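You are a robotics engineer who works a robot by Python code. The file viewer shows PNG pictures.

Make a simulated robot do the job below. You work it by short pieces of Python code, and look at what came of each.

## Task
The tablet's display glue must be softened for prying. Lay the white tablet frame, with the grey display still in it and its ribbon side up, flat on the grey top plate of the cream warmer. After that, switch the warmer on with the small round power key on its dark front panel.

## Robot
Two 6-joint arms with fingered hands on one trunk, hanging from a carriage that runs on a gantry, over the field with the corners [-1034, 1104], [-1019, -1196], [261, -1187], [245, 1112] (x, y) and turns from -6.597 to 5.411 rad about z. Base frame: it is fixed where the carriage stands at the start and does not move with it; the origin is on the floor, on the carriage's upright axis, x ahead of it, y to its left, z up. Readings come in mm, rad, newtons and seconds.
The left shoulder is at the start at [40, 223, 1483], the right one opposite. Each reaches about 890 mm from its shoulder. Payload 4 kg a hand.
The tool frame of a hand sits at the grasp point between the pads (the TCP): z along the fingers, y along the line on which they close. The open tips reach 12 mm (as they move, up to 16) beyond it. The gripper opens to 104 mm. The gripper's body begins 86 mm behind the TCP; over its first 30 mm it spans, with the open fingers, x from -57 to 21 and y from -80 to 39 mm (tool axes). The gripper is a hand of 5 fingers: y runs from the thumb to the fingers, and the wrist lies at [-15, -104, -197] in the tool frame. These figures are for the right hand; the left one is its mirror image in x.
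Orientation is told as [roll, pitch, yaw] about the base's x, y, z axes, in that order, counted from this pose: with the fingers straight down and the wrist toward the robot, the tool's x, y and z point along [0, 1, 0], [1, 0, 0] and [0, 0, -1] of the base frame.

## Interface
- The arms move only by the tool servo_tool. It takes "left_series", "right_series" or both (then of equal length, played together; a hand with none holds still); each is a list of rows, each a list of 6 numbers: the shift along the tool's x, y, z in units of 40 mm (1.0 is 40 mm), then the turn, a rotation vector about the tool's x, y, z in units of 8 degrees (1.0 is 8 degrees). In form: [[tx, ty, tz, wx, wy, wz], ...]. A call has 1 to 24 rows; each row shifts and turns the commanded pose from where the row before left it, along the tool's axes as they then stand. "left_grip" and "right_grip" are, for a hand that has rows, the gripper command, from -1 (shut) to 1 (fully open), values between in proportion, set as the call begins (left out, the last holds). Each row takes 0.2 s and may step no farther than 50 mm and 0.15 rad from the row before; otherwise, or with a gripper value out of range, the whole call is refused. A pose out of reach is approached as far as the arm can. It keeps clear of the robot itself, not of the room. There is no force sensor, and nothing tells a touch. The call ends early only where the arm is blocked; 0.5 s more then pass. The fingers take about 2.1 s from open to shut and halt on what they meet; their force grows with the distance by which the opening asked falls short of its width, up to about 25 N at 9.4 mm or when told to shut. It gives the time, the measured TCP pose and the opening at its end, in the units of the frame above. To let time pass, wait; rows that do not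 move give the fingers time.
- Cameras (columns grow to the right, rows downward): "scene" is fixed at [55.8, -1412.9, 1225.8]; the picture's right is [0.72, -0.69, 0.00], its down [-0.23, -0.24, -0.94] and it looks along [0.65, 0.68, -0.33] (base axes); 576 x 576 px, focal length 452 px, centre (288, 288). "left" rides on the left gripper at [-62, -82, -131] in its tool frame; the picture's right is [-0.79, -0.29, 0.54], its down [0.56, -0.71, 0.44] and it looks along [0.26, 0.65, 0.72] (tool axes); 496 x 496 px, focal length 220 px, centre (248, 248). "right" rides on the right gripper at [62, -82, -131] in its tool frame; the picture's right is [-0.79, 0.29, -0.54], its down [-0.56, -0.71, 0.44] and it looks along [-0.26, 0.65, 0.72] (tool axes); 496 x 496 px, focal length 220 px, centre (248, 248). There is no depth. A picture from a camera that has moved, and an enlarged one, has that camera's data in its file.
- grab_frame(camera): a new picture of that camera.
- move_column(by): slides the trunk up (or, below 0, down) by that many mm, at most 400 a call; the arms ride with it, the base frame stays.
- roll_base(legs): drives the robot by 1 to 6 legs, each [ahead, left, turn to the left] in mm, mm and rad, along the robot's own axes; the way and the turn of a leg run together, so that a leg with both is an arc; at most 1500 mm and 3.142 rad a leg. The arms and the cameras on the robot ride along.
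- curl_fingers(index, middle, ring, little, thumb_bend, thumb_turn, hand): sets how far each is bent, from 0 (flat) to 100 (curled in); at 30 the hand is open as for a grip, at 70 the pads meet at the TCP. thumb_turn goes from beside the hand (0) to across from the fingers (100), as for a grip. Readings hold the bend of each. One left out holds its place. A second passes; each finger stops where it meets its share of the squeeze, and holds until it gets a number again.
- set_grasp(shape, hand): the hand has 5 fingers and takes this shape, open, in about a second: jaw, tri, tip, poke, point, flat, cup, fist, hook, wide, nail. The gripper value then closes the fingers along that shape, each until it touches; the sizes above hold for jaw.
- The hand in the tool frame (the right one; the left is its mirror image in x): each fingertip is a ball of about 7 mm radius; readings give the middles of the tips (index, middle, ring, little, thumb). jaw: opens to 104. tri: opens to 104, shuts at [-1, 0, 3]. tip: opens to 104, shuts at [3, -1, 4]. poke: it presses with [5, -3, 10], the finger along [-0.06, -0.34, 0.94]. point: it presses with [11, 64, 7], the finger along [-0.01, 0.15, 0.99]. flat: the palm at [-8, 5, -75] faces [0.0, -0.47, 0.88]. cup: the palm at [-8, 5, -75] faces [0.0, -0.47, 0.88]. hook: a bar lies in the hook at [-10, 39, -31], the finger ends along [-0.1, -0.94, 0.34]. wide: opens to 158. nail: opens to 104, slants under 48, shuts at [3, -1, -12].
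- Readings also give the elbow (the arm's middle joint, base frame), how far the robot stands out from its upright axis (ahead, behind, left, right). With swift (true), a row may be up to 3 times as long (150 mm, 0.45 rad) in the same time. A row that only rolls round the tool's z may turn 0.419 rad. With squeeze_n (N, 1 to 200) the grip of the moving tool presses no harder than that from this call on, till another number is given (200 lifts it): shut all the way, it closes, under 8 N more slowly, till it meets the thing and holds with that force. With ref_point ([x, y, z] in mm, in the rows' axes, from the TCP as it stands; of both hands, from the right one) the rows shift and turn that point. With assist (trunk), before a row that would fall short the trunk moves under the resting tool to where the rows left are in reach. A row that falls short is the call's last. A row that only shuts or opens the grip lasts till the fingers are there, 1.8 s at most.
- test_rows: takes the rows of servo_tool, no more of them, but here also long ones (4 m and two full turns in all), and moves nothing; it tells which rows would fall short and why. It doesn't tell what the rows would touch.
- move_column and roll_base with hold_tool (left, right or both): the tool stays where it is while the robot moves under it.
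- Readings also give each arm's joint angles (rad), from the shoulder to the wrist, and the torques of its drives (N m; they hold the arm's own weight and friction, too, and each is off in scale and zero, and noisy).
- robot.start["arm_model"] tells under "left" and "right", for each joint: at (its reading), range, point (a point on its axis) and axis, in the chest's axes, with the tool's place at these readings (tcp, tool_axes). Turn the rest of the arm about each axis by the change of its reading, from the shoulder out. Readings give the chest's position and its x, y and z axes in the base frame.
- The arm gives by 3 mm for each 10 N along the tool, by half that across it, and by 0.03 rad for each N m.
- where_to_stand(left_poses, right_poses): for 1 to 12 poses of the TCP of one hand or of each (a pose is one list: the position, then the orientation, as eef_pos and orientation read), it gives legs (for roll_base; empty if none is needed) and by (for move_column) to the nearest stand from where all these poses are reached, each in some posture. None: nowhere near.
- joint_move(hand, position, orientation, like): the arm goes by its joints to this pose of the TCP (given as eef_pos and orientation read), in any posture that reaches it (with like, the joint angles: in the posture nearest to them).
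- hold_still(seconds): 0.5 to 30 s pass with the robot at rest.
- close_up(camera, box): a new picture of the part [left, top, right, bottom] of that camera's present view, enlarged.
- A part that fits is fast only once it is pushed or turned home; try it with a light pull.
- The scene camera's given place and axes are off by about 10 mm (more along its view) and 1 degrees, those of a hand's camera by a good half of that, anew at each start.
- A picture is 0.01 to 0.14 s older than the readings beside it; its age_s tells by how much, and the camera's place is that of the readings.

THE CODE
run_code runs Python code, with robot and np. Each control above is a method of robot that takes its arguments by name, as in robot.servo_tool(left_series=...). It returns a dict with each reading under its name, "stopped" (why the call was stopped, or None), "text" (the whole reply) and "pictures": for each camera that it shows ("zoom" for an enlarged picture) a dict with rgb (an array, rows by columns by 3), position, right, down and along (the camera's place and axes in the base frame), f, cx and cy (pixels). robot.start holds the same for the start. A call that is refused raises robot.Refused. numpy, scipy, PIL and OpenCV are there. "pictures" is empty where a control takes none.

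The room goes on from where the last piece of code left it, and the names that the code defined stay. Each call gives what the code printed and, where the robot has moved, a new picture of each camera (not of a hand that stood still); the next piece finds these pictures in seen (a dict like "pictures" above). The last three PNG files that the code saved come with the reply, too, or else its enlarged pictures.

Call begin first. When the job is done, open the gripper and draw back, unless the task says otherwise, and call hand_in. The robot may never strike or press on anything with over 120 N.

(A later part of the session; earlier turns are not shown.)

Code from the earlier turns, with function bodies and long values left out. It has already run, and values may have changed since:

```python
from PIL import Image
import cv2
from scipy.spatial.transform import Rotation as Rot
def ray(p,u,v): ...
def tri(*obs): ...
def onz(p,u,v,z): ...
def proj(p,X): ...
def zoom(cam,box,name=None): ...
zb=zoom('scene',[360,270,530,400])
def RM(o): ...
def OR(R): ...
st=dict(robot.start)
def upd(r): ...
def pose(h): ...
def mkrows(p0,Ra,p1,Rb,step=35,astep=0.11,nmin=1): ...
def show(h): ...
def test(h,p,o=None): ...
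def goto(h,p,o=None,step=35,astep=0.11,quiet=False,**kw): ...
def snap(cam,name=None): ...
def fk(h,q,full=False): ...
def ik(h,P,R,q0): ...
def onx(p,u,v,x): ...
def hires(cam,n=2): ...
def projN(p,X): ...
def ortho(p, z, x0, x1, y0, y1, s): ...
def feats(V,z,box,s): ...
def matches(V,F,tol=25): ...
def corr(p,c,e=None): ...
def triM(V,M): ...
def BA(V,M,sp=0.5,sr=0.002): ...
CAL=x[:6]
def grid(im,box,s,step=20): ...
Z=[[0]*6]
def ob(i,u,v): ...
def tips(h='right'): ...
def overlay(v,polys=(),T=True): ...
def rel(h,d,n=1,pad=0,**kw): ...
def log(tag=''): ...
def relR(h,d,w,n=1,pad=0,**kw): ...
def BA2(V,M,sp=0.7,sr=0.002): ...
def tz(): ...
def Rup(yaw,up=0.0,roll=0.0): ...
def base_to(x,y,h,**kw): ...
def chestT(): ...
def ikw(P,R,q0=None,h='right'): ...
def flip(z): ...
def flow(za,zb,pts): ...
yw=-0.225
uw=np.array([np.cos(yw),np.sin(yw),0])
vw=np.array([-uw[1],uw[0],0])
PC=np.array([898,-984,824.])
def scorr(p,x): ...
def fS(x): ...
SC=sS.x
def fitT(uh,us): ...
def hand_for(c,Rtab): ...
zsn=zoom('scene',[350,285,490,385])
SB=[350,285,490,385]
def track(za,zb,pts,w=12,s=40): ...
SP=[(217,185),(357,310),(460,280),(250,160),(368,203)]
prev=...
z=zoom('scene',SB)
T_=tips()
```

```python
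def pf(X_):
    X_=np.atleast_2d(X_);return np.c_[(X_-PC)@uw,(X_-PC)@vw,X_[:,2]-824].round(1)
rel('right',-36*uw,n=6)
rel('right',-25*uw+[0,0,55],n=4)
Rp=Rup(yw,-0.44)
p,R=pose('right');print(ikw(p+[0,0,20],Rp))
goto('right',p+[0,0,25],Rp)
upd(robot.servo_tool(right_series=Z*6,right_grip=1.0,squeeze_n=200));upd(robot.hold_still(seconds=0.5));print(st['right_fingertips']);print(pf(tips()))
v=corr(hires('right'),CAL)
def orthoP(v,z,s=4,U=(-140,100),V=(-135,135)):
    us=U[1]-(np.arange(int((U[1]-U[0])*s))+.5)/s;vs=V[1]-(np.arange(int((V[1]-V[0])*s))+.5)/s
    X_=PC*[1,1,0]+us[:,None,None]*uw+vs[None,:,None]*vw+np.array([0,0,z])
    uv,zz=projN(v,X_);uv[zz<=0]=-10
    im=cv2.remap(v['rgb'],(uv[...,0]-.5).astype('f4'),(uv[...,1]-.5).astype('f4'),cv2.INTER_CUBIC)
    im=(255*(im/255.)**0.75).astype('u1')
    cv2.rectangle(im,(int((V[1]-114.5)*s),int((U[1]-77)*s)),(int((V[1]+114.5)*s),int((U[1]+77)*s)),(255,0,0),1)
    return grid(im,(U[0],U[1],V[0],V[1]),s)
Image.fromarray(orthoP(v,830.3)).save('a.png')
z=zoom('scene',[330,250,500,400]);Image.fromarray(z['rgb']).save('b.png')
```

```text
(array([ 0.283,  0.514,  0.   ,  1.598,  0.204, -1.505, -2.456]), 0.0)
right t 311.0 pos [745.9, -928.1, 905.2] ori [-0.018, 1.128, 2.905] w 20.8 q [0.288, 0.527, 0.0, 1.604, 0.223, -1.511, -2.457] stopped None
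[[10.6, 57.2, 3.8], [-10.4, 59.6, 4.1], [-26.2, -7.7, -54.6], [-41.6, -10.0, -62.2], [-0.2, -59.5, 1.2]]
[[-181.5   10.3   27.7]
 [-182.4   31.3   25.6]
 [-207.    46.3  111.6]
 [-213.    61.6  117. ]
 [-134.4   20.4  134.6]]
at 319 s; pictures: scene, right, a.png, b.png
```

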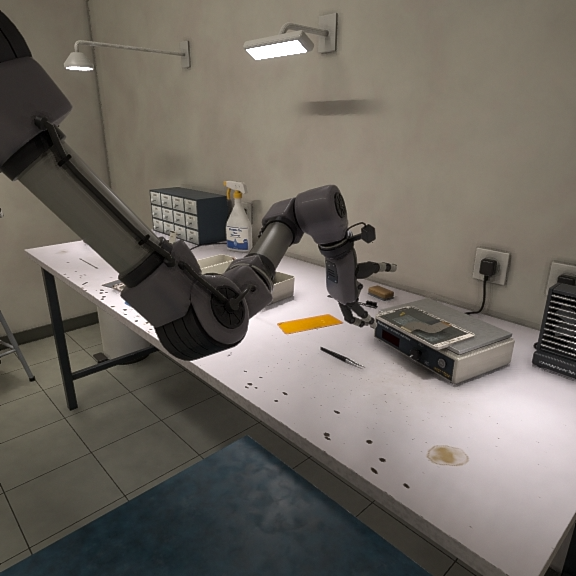

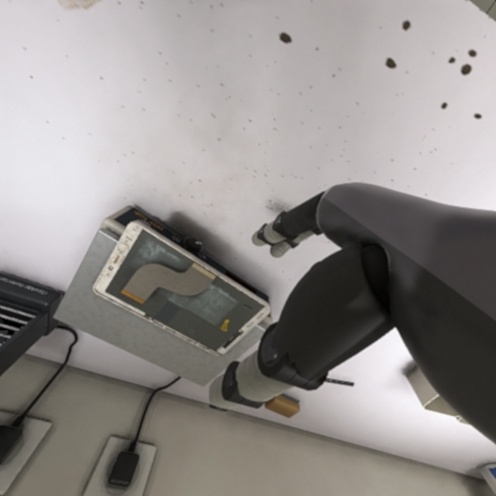

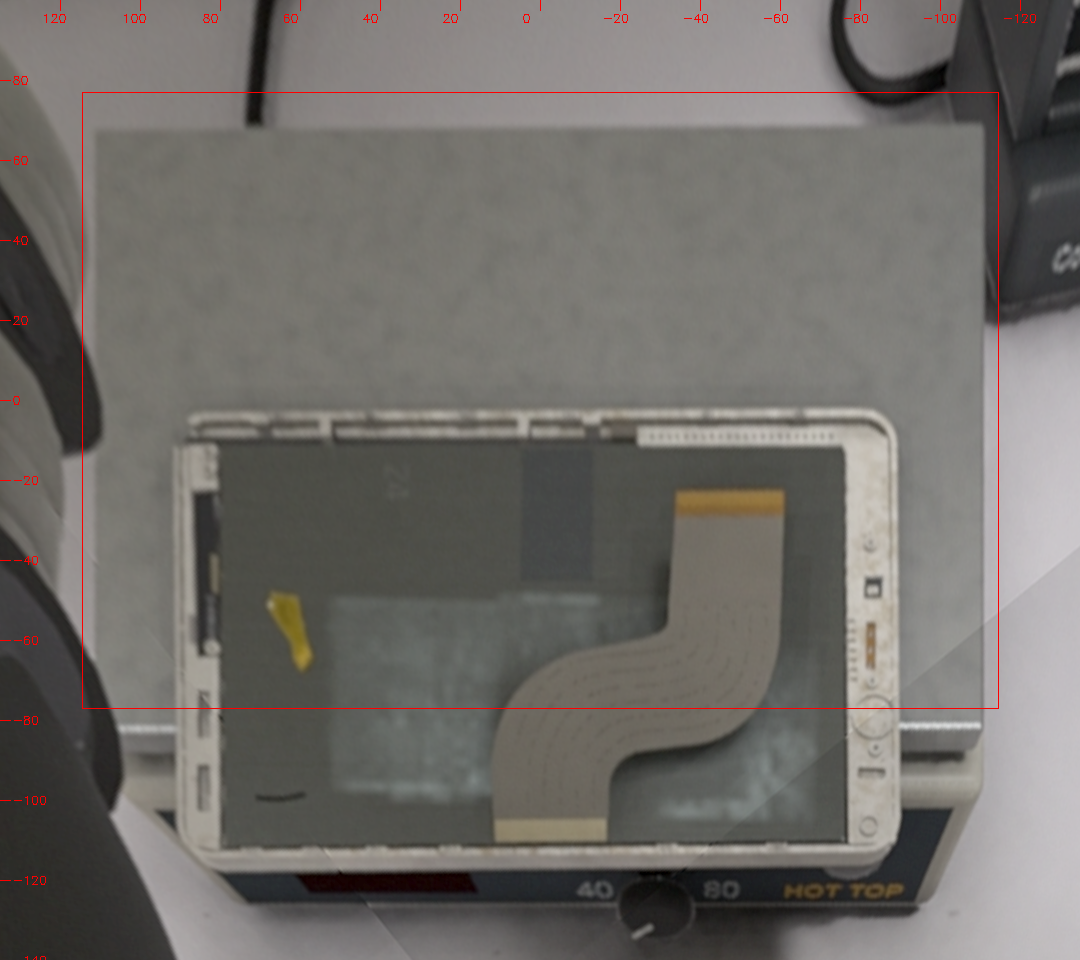

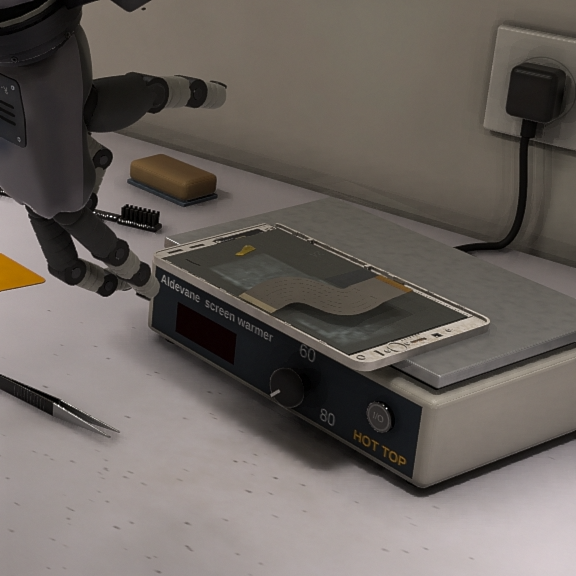

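```python
relR('right',[0,0,0],0.05*uw*0+0*uw,pad=0)
mid=tips()[:2].mean(0);d=PC-135*uw+0.5*vw+[0,0,5.0]-mid;print(d)
rel('right',d,n=5,pad=1);upd(robot.hold_still(seconds=0.5));print(pf(tips()),st['right_fingertips'],st['right_joint torques'])
z=zoom('scene',[335,285,425,375]);im=overlay(scorr(z,SC));Image.fromarray(im).resize((1000,1000),Image.BICUBIC).save('b.png')
z=zoom('right',[180,170,340,330]);Image.fromarray(flip(z)).save('a.png')
```

```text
[ 41.258 -30.267 -21.554]
[[-135.8  -10.5    6.1]
 [-136.6   10.5    4. ]
 [-161.2   25.5   90. ]
 [-167.2   40.8   95.4]
 [ -88.6   -0.4  113. ]] [[10.6, 57.2, 3.8], [-10.4, 59.6, 4.1], [-26.2, -7.7, -54.6], [-41.6, -10.0, -62.2], [-0.2, -59.5, 1.2]] [20.75, 13.07, -0.42, 8.08, -0.81, 0.31, -0.13]
at 325 s; pictures: scene, right, b.png, a.png
```

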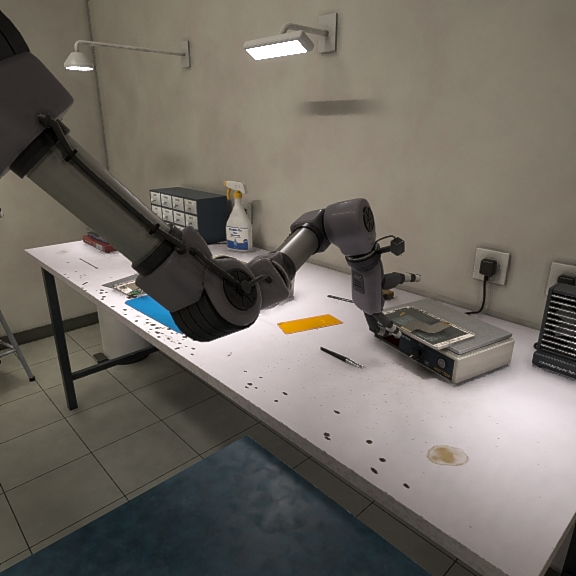

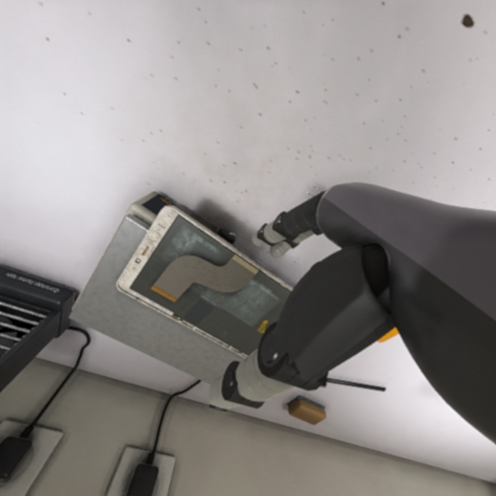

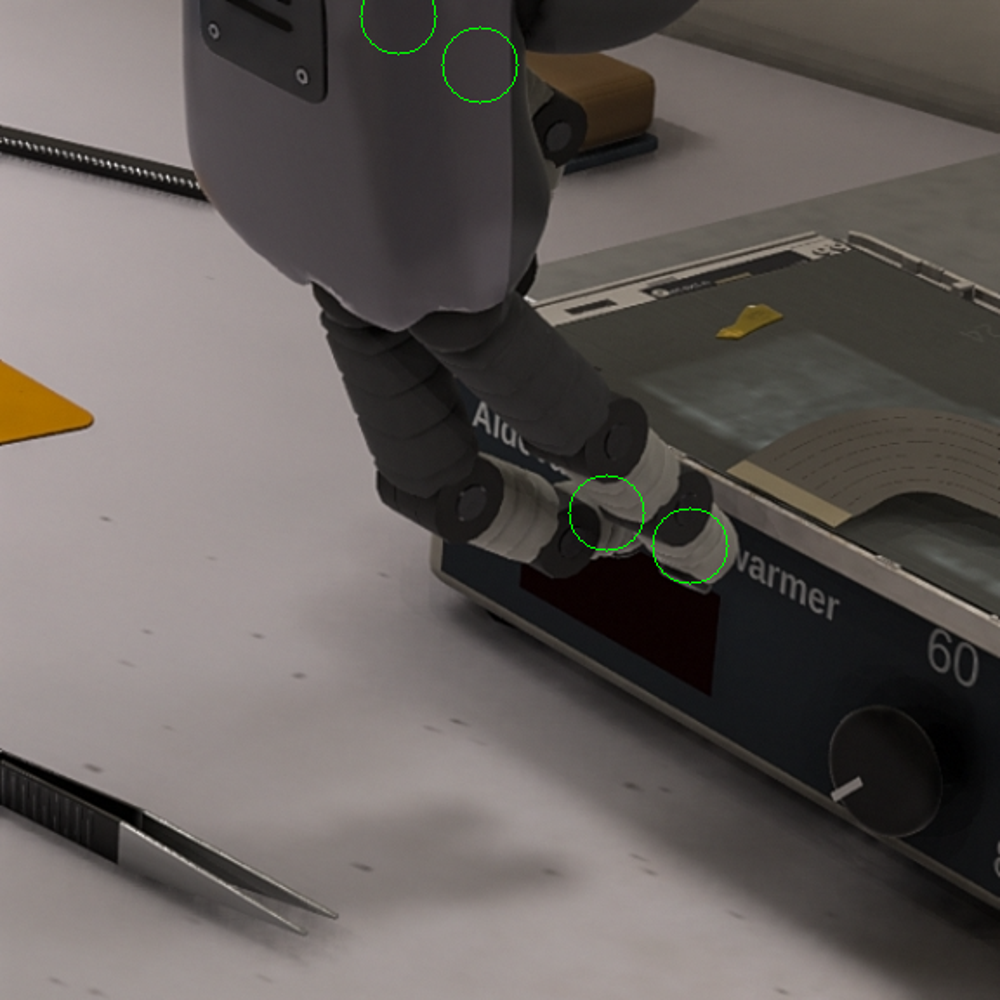

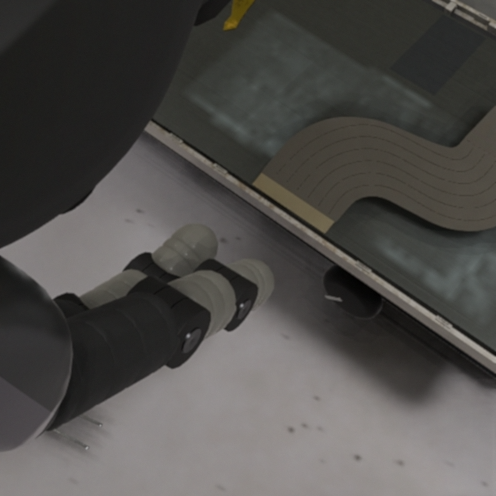

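```python
Rp2=Rot.from_rotvec(0.085*uw).as_matrix()@Rup(yw-0.06,-0.62)
tm=np.array(st['right_fingertips'])[:2]
print(pf(PC+[0,0,0]+(tm-tm.mean(0))@Rp2.T))
def at_tips(u_,v_,z_,R=Rp2): return PC+u_*uw+v_*vw+[0,0,z_]-R@tm.mean(0)
print(ikw(at_tips(-135,0.5,5),Rp2),ikw(at_tips(-62,0.5,7),Rp2))
goto('right',at_tips(-132,0.5,5),Rp2,step=15,astep=0.05);upd(robot.hold_still(seconds=0.5));print(pf(tips()))
d=PC-123*uw+0.5*vw+[0,0,4.5]-tips()[:2].mean(0);rel('right',d,n=3,pad=1);print(pf(tips()[:2]),st['right_joint torques'])
z=zoom('scene',[345,290,435,380]);Image.fromarray(overlay(scorr(z,SC))).resize((900,900),Image.BICUBIC).save('b.png')
```

```text
[[ -0.1 -10.6   0.2]
 [  0.1  10.6  -0.2]]
(array([ 0.533,  0.58 ,  0.   ,  1.184,  0.414, -1.472, -2.576]), 0.0) (array([ 1.103,  0.514,  0.   ,  0.239,  0.227, -1.085, -2.865]), 2.0)
right t 328.0 pos [799.6, -966.5, 877.2] ori [-0.145, 0.942, 2.736] w 95.6 q [0.555, 0.572, 0.0, 1.15, 0.403, -1.459, -2.587] stopped None
[[-130.5   -9.2    4.3]
 [-130.4   11.9    4. ]
 [-138.2   20.6   93.9]
 [-142.1   35.7  101.5]
 [ -64.5  -10.8  101.1]]
[[-122.2   -9.8    6.8]
 [-122.1   11.4    6.5]] [23.61, 12.53, -0.26, 8.21, -0.75, 0.14, -0.08]
at 330 s; pictures: scene, right, b.png
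```

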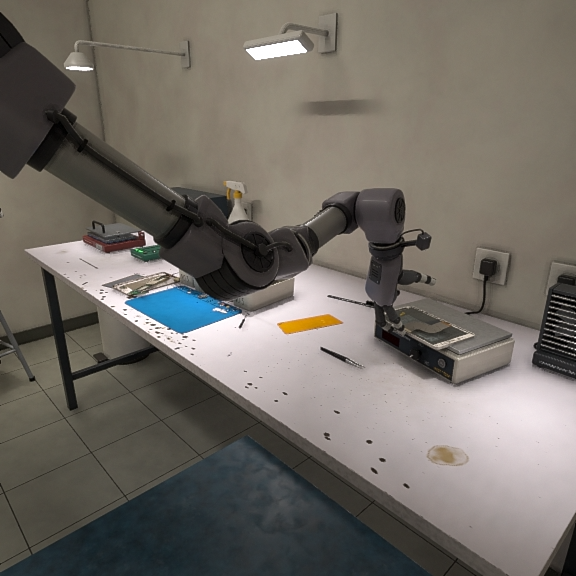

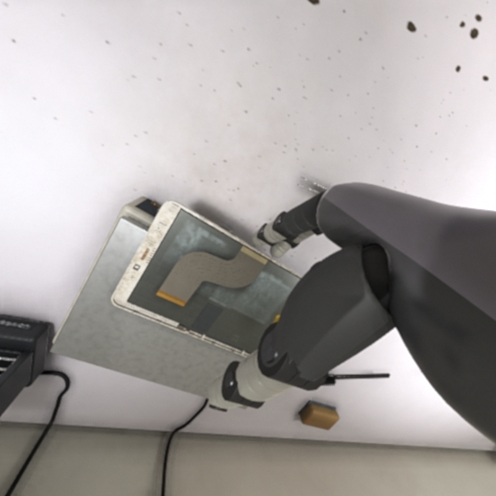

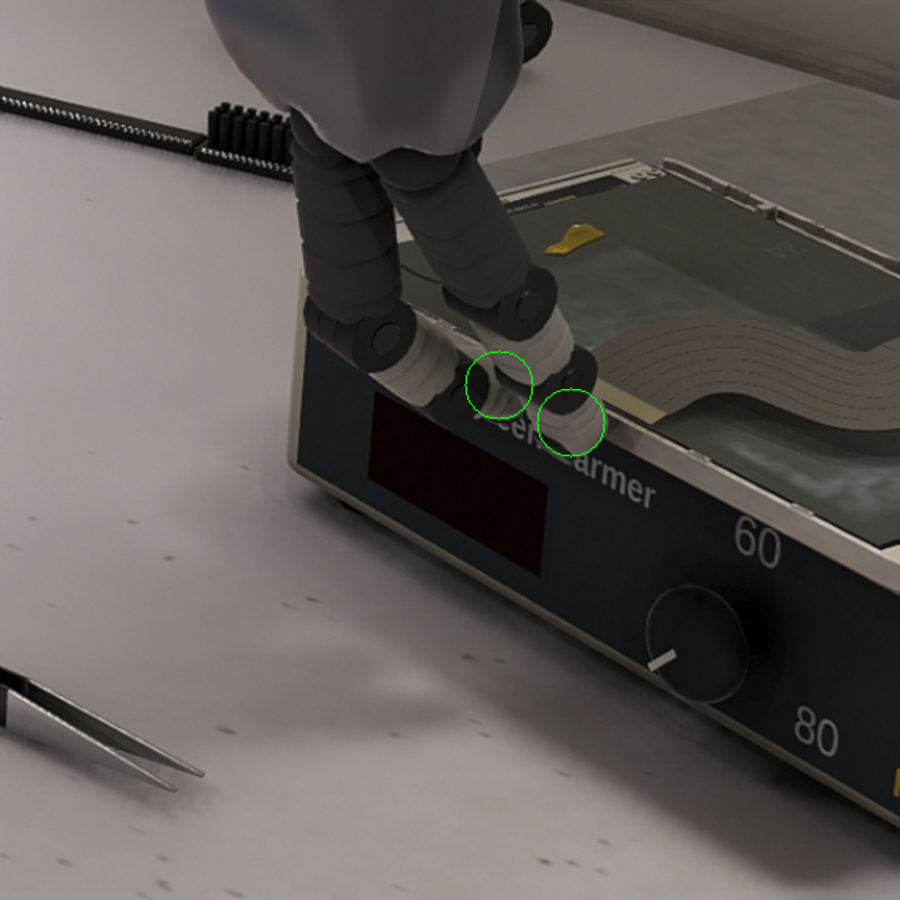

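```python
rel('right',-25*uw,n=3,pad=1)
x0,y0,h0=st['robot x, y, heading']
base_to(x0+110,y0-20,h0,hold_tool='right');show('right')
print(ikw(at_tips(-125,0.5,5),Rp2),ikw(at_tips(-62,0.5,7),Rp2))
goto('right',at_tips(-130,0.5,4),Rp2,step=8,astep=0.05);upd(robot.hold_still(seconds=0.5));print(pf(tips()[:2]))
d=PC-124*uw+0.5*vw+[0,0,4.0]-tips()[:2].mean(0);rel('right',d,n=2,pad=1);print(pf(tips()[:2]),st['right_joint torques'])
for i in range(3):
    e=4.2-(tips()[:2,2].mean()-824)
    rel('right',12*uw+[0,0,float(np.clip(0.5*e,-1,1))],n=4);print(pf(tips()[:2]).tolist(),st['right_joint torques'])
upd(robot.hold_still(seconds=0.5))
v=corr(hires('right'),CAL);Image.fromarray(orthoP(v,830.3)).save('a.png')
z=zoom('scene',SB);Image.fromarray(z['rgb']).resize((900,900),Image.BICUBIC).save('b.png')
```

```text
base None [112.0, -705.0, 0.484] [111.1, -705.1, 1271.3]
right t 335.8 pos [779.3, -963.7, 880.0] ori [-0.146, 0.942, 2.735] w 95.6 q [0.068, 0.695, 0.0, 1.826, 0.529, -1.585, -2.215] stopped None
(array([ 0.156,  0.668,  0.   ,  1.717,  0.515, -1.58 , -2.29 ]), 0.0) (array([ 0.379,  0.618,  0.   ,  1.413,  0.467, -1.533, -2.467]), 0.0)
right t 337.0 pos [799.9, -967.4, 878.1] ori [-0.146, 0.942, 2.735] w 95.6 q [0.136, 0.674, 0.0, 1.735, 0.517, -1.574, -2.274] stopped None
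[[-130.    -9.7    4.9]
 [-129.8   11.5    4.6]]
[[-122.3   -9.3    1.8]
 [-122.1   11.8    1.5]] [15.55, 13.51, 0.02, 7.46, -0.7, 0.12, -0.04]
[[-111.9, -11.1, 3.0], [-111.8, 10.1, 2.7]] [17.24, 13.78, -0.23, 6.96, -0.72, 0.27, -0.16]
[[-99.8, -10.1, 3.1], [-99.7, 11.0, 2.8]] [17.5, 13.73, -0.34, 7.51, -0.79, 0.33, -0.1]
[[-88.4, -10.2, 5.4], [-87.6, 11.0, 4.3]] [18.71, 14.94, -0.26, 7.49, -0.72, 0.33, -0.13]
at 344 s; pictures: scene, right, left, a.png, b.png
```

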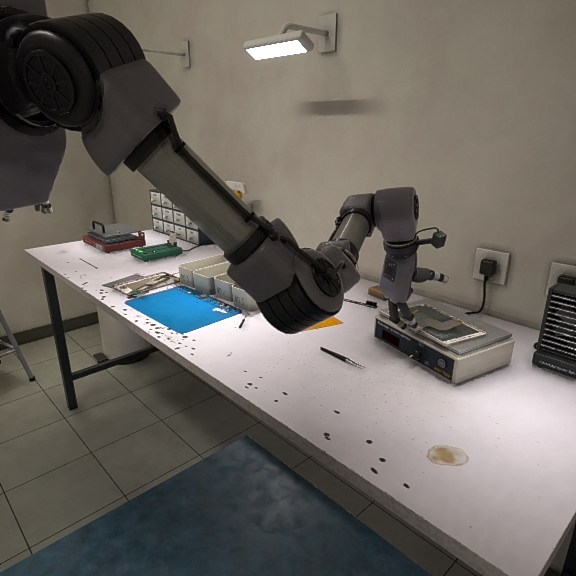

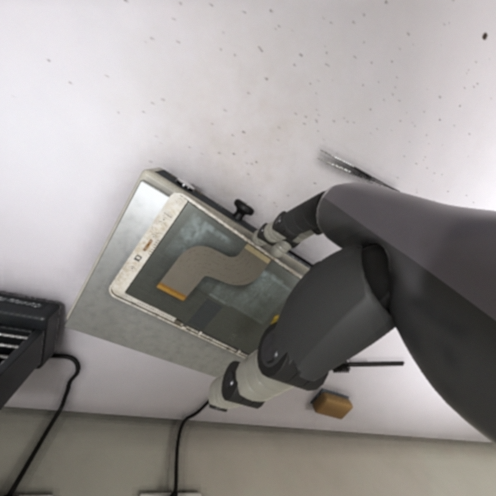

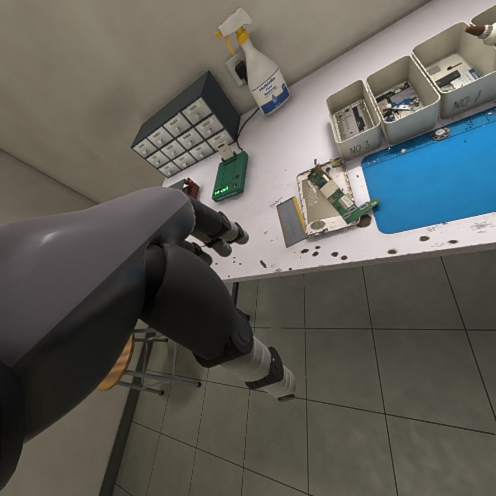

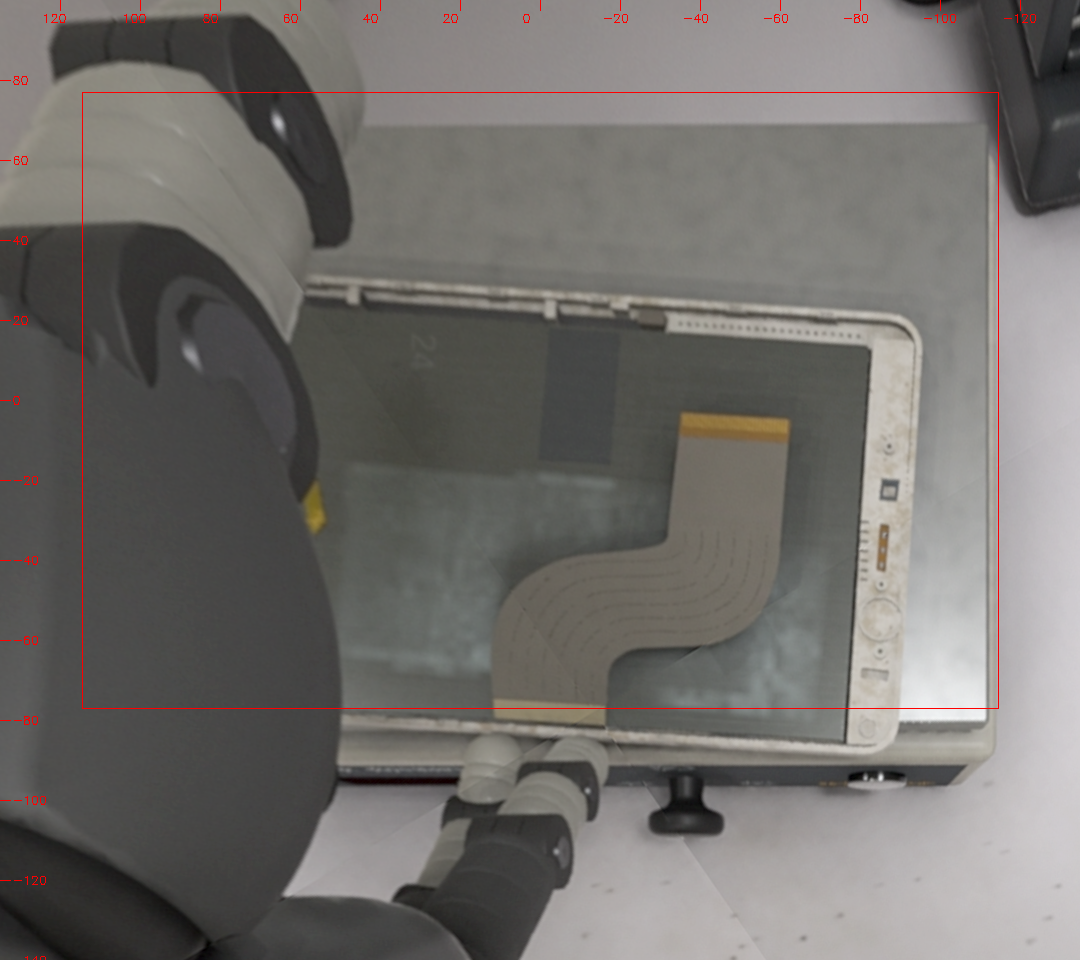

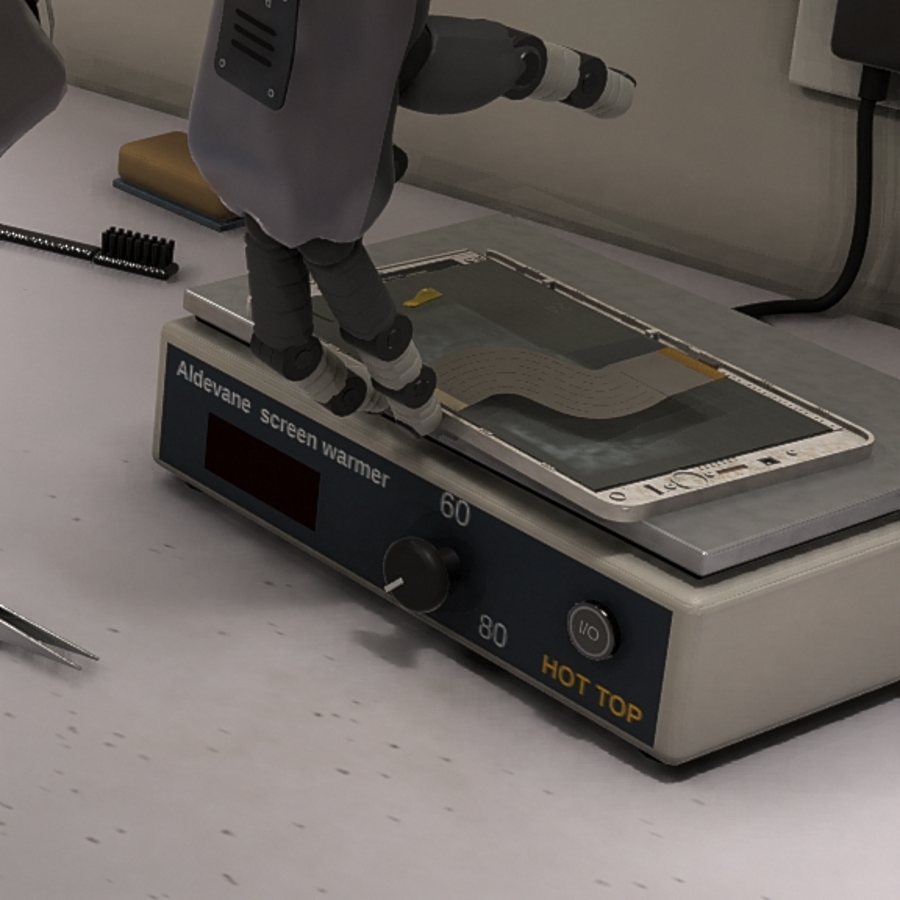

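```python
relR('right',-3*uw-7*vw+[0,0,7.6-(tips()[:2,2].mean()-824)],[0,0,0.07],n=3,pad=1);print(pf(tips()[:2]).tolist())
d=PC-90*uw-6*vw+[0,0,7.6]-tips()[:2].mean(0);print(d);rel('right',np.clip(d,-5,5),n=2,pad=1);print(pf(tips()[:2]).tolist())
for i in range(3):
    e=7.6-(tips()[:2,2].mean()-824)
    rel('right',8.7*uw+[0,0,float(np.clip(0.5*e,-1,1))],n=3);print(pf(tips()[:2]).tolist(),st['right_joint torques'])
upd(robot.hold_still(seconds=0.5))
v=corr(hires('right'),CAL);Image.fromarray(orthoP(v,830.3)).save('a.png')
z=zoom('scene',SB);Image.fromarray(z['rgb']).resize((900,900),Image.BICUBIC).save('b.png')
```

```text
[[-89.9, -21.2, 8.1], [-91.2, 1.0, 7.3]]
[ 1.477  3.873 -0.091]
[[-89.2, -16.8, 7.4], [-90.5, 5.4, 6.7]]
[[-80.3, -14.0, 9.8], [-82.2, 7.0, 8.7]] [18.24, 14.13, -0.25, 7.44, -0.67, 0.27, -0.07]
[[-75.4, -15.8, 7.2], [-73.2, 5.5, 8.4]] [18.75, 13.68, -0.02, 6.18, -0.66, 0.41, -0.12]
[[-74.4, -15.5, 8.2], [-71.2, 6.3, 9.9]] [19.1, 14.83, -0.33, 4.49, -1.27, 2.01, -0.38]
at 354 s; pictures: scene, right, a.png, b.png
```

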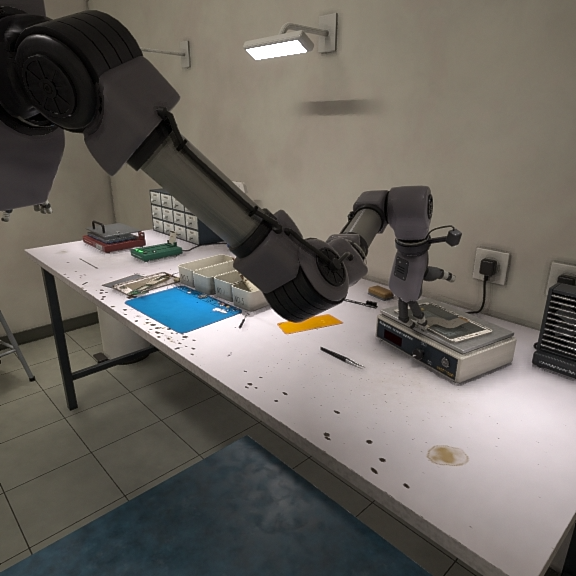

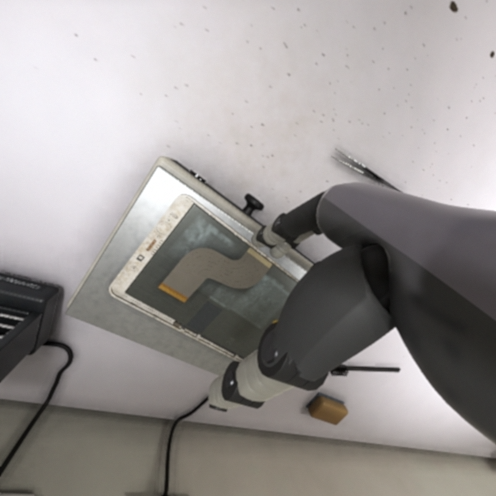

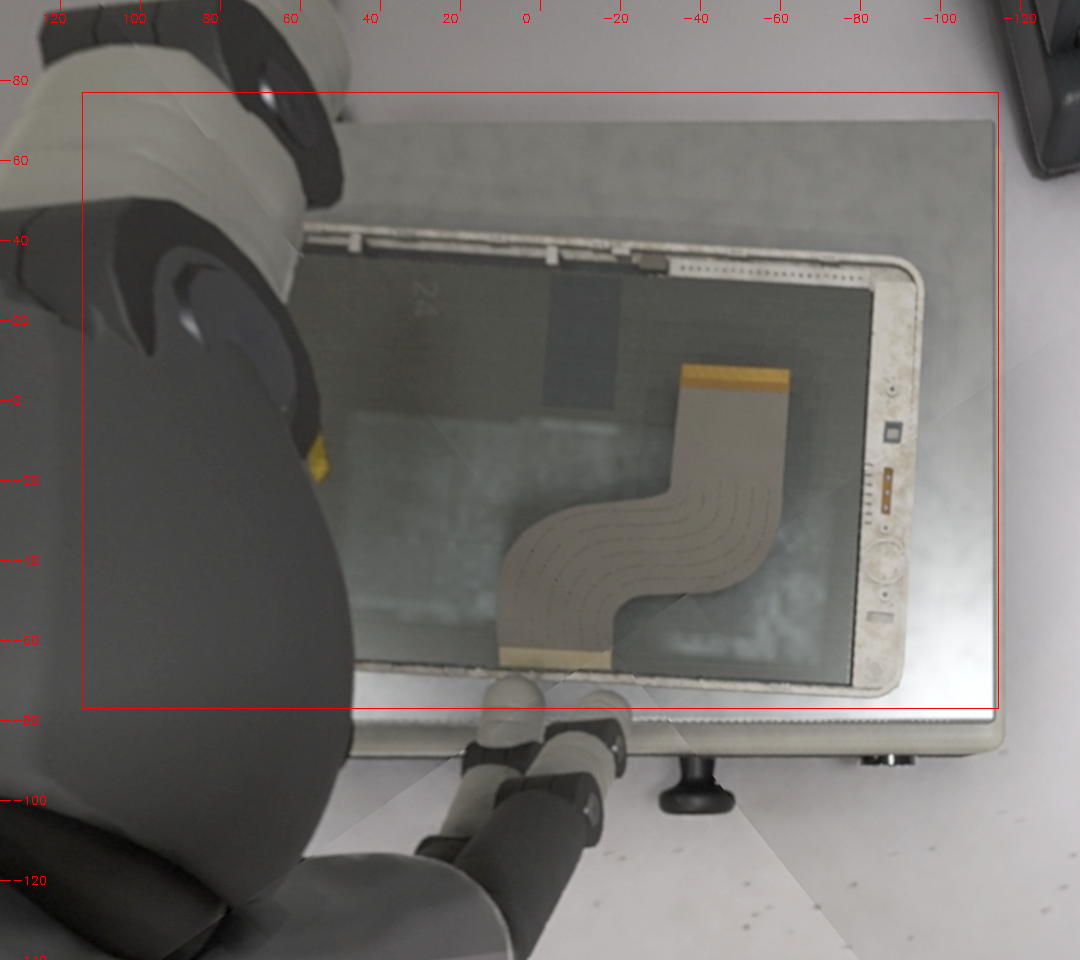

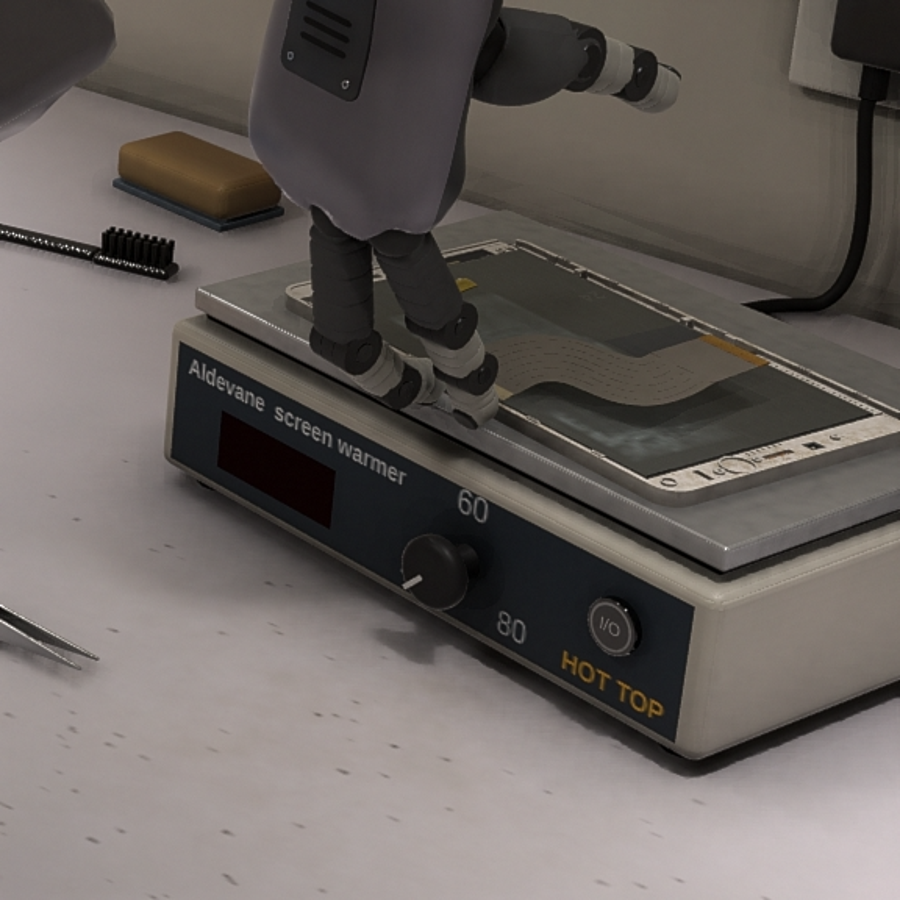

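```python
rel('right',-14*uw+[0,0,2],n=3,pad=1);print(pf(tips()[:2]).tolist(),st['right_joint torques'])
rel('right',-20*uw+[0,0,40],n=4,pad=1)
goto('right',at_tips(-150,10,55),Rp2);upd(robot.hold_still(seconds=0.5));print(pf(tips()[:2]).tolist(),st['right_joint torques'])
v=corr(hires('right'),CAL);Image.fromarray(orthoP(v,824.3)).save('a.png');Image.fromarray(orthoP(v,830.3)).save('c.png')
z=zoom('scene',[360,270,530,400]);Image.fromarray(np.hstack([zb['rgb'],z['rgb']])).save('b.png')
print(track(zb,z,[(276,383),(207,320),(75,250),(280,415)]))
```

```text
[[-73.2, -14.0, 11.2], [-76.5, 5.3, 7.2]] [19.63, 15.27, -0.36, 7.0, -0.67, 0.23, -0.16]
right t 359.5 pos [783.2, -952.9, 928.4] ori [-0.148, 0.939, 2.735] w 95.6 q [0.136, 0.74, 0.0, 1.908, 0.592, -1.712, -2.171] stopped None
[[-147.1, 1.1, 57.7], [-148.5, 21.2, 55.0]] [16.08, 14.55, -0.2, 6.36, -0.64, 0.17, -0.13]
[(11, -2, 0.84), (9, -2, 0.94), (7, -1, 0.93), (11, -2, 0.95)]
at 362 s; pictures: scene, right, a.png, c.png, b.png
```

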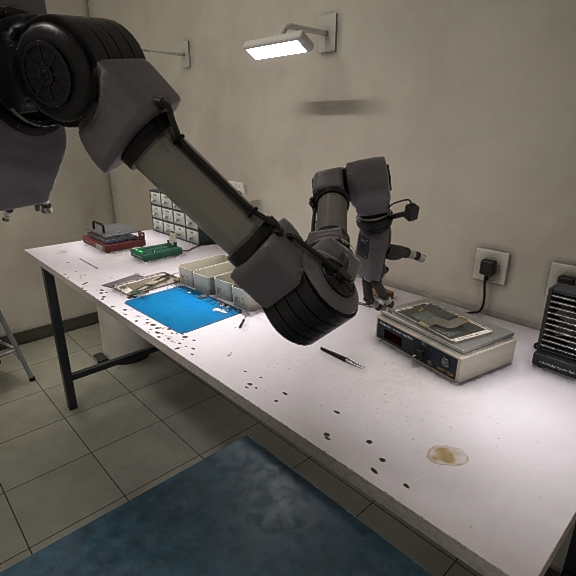

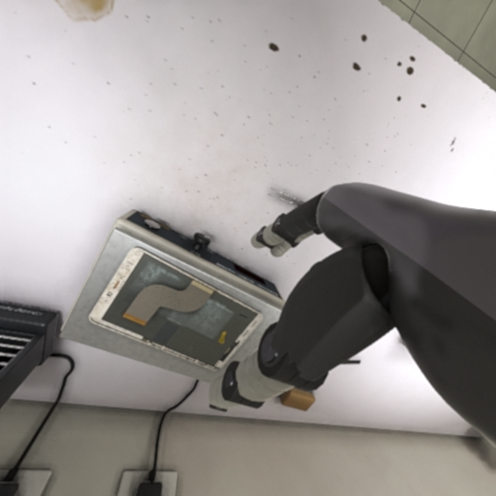

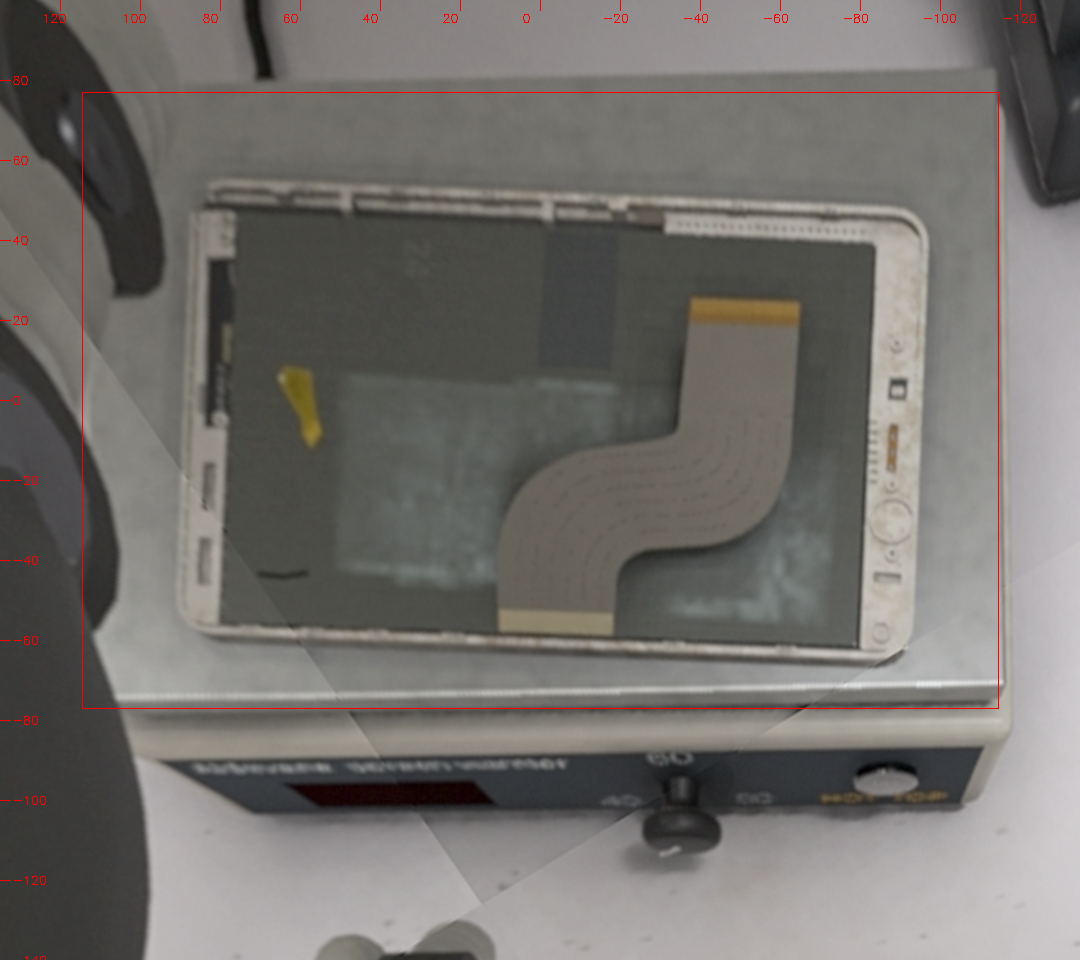

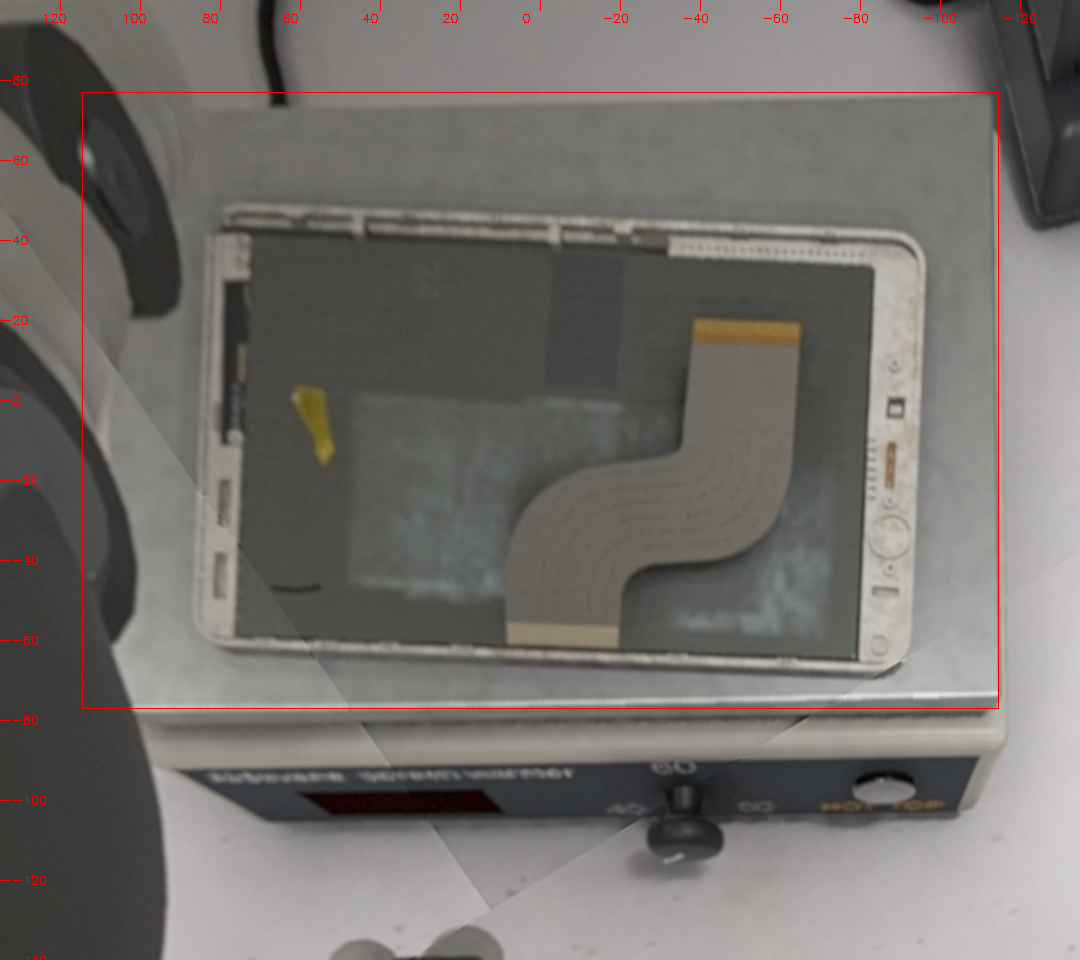

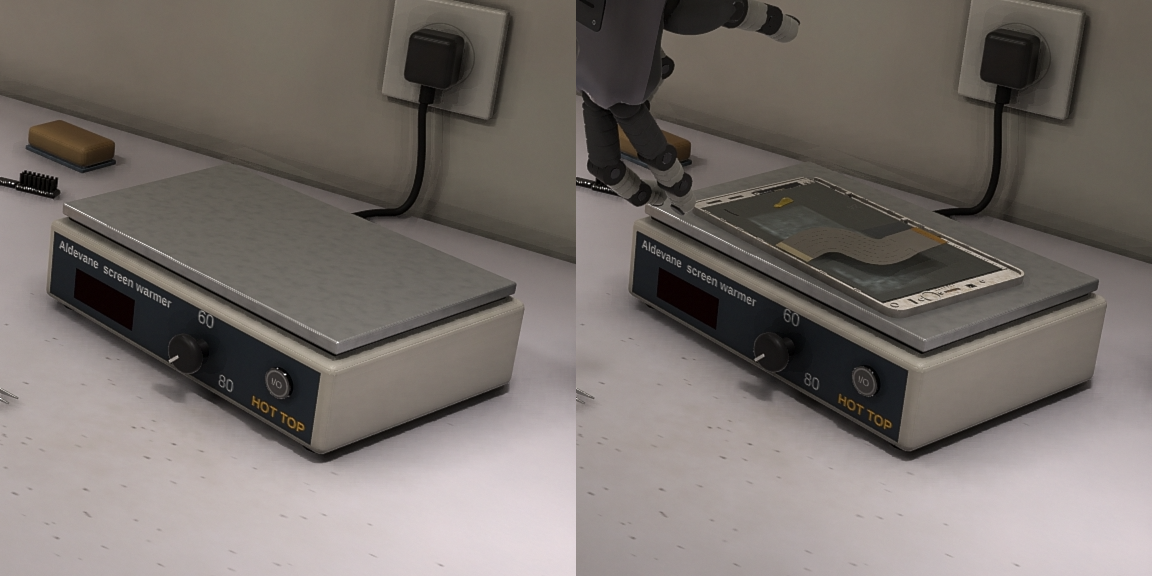

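```python
upd(robot.set_grasp(shape='point',hand='right'));upd(robot.hold_still(seconds=1));print(st['right_fingertips'])
ti=np.array(st['right_fingertips'][0]);Rq=Rup(yw,-0.7)
def at_tip(u_,v_,z_,R): return PC+u_*uw+v_*vw+[0,0,z_]-R@ti
print(ikw(at_tip(-80,-27,10,Rq),Rq),ikw(at_tip(-60,-27,9,Rq),Rq))
goto('right',at_tip(-82,-27,25,Rq),Rq,step=20);upd(robot.hold_still(seconds=0.5));print(pf(tips()))
d=PC-80*uw-27*vw+[0,0,9.6]-tips()[0];rel('right',d,n=4,pad=2);print(pf(tips()[0]),st['right_joint torques'])
z=zoom('scene',[390,295,470,375]);Image.fromarray(overlay(scorr(z,SC))).resize((900,900),Image.BICUBIC).save('b.png')
```

```text
[[10.6, 58.8, 3.7], [-10.0, -7.1, -57.4], [-26.6, -9.4, -61.5], [-41.9, -11.6, -66.7], [18.0, 30.7, -27.0]]
(array([ 0.386,  0.625,  0.   ,  1.418,  0.465, -1.646, -2.547]), 0.0) (array([ 0.466,  0.605,  0.   ,  1.297,  0.433, -1.614, -2.608]), 0.0)
right t 368.5 pos [849.2, -990.1, 897.7] ori [0.008, 0.871, 2.921] w 0.0 q [0.394, 0.637, 0.0, 1.457, 0.473, -1.693, -2.531] stopped None
[[-81.5 -27.8  25.9]
 [-85.8  -6.8 115.6]
 [-87.5   9.8 119.9]
 [-90.   25.1 124.9]
 [-86.9 -35.   67.2]]
[[-79.7 -25.3  10. ]] [19.76, 14.39, -0.16, 7.59, -0.69, 0.07, -0.11]
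at 370 s; pictures: scene, right, b.png
```

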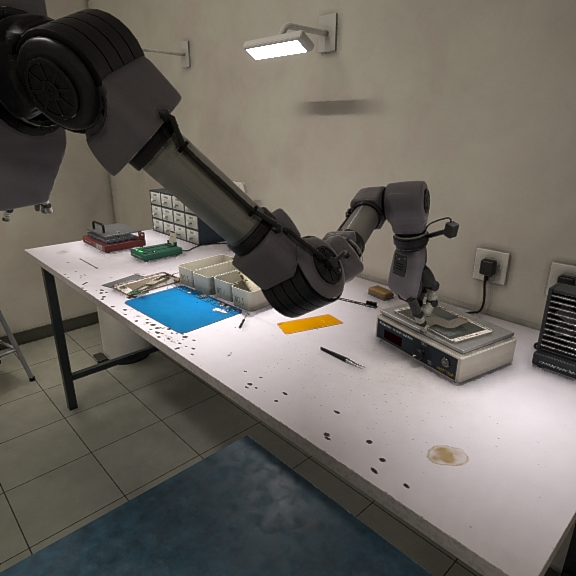

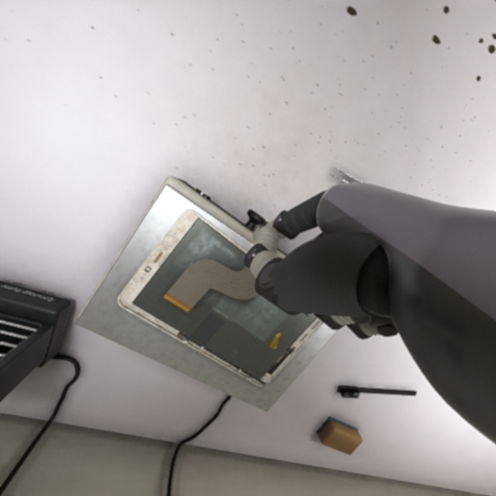

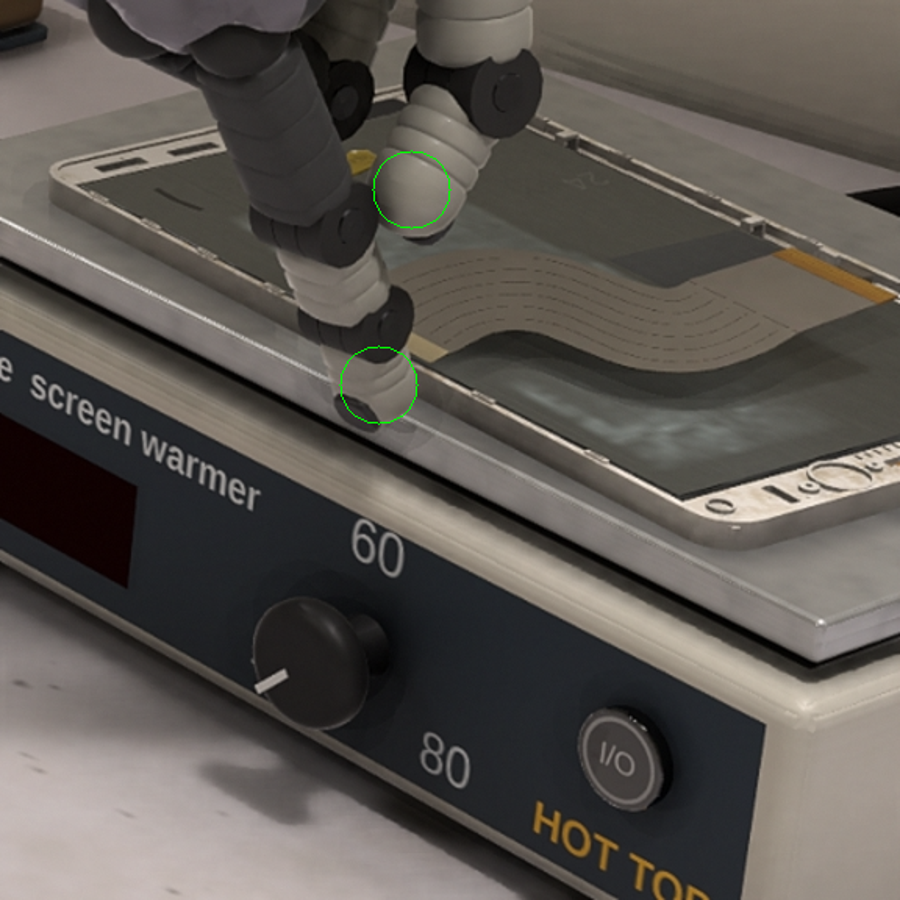

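```python
SB2=[390,295,470,375];zref=zoom('scene',SB2);TP=[(461,324),(396,484)]
for i in range(5):
    e=9.5-(tips()[0,2]-824)
    rel('right',4*uw+[0,0,float(np.clip(0.4*e,-0.6,0.8))],n=2,pad=1)
    z=zoom('scene',SB2);t=track(zref,z,TP,w=14,s=70);print(pf(tips()[0]).tolist(),st['right_joint torques'][3:6],t)
    if st['right_joint torques'][5]>0.75 or abs(t[1][0])>2: break
v=corr(hires('right'),CAL);Image.fromarray(orthoP(v,830.3)).save('a.png')
Image.fromarray(z['rgb']).resize((900,900),Image.BICUBIC).save('b.png')
```

```text
[[-76.0, -26.1, 10.0]] [7.57, -0.67, 0.08] [(0, 0, 1.0), (0, 0, 1.0)]
[[-73.8, -26.1, 7.8]] [7.55, -0.76, 0.13] [(0, 0, 1.0), (0, 0, 1.0)]
[[-69.1, -26.3, 10.0]] [7.73, -0.64, 0.09] [(0, 0, 1.0), (0, 0, 1.0)]
[[-68.4, -26.3, 8.9]] [7.88, -0.77, 0.23] [(1, 0, 0.97), (0, 0, 1.0)]
[[-67.3, -27.3, 9.5]] [7.86, -0.77, 0.18] [(4, -1, 0.95), (0, 0, 1.0)]
at 374 s; pictures: scene, right, a.png, b.png
```

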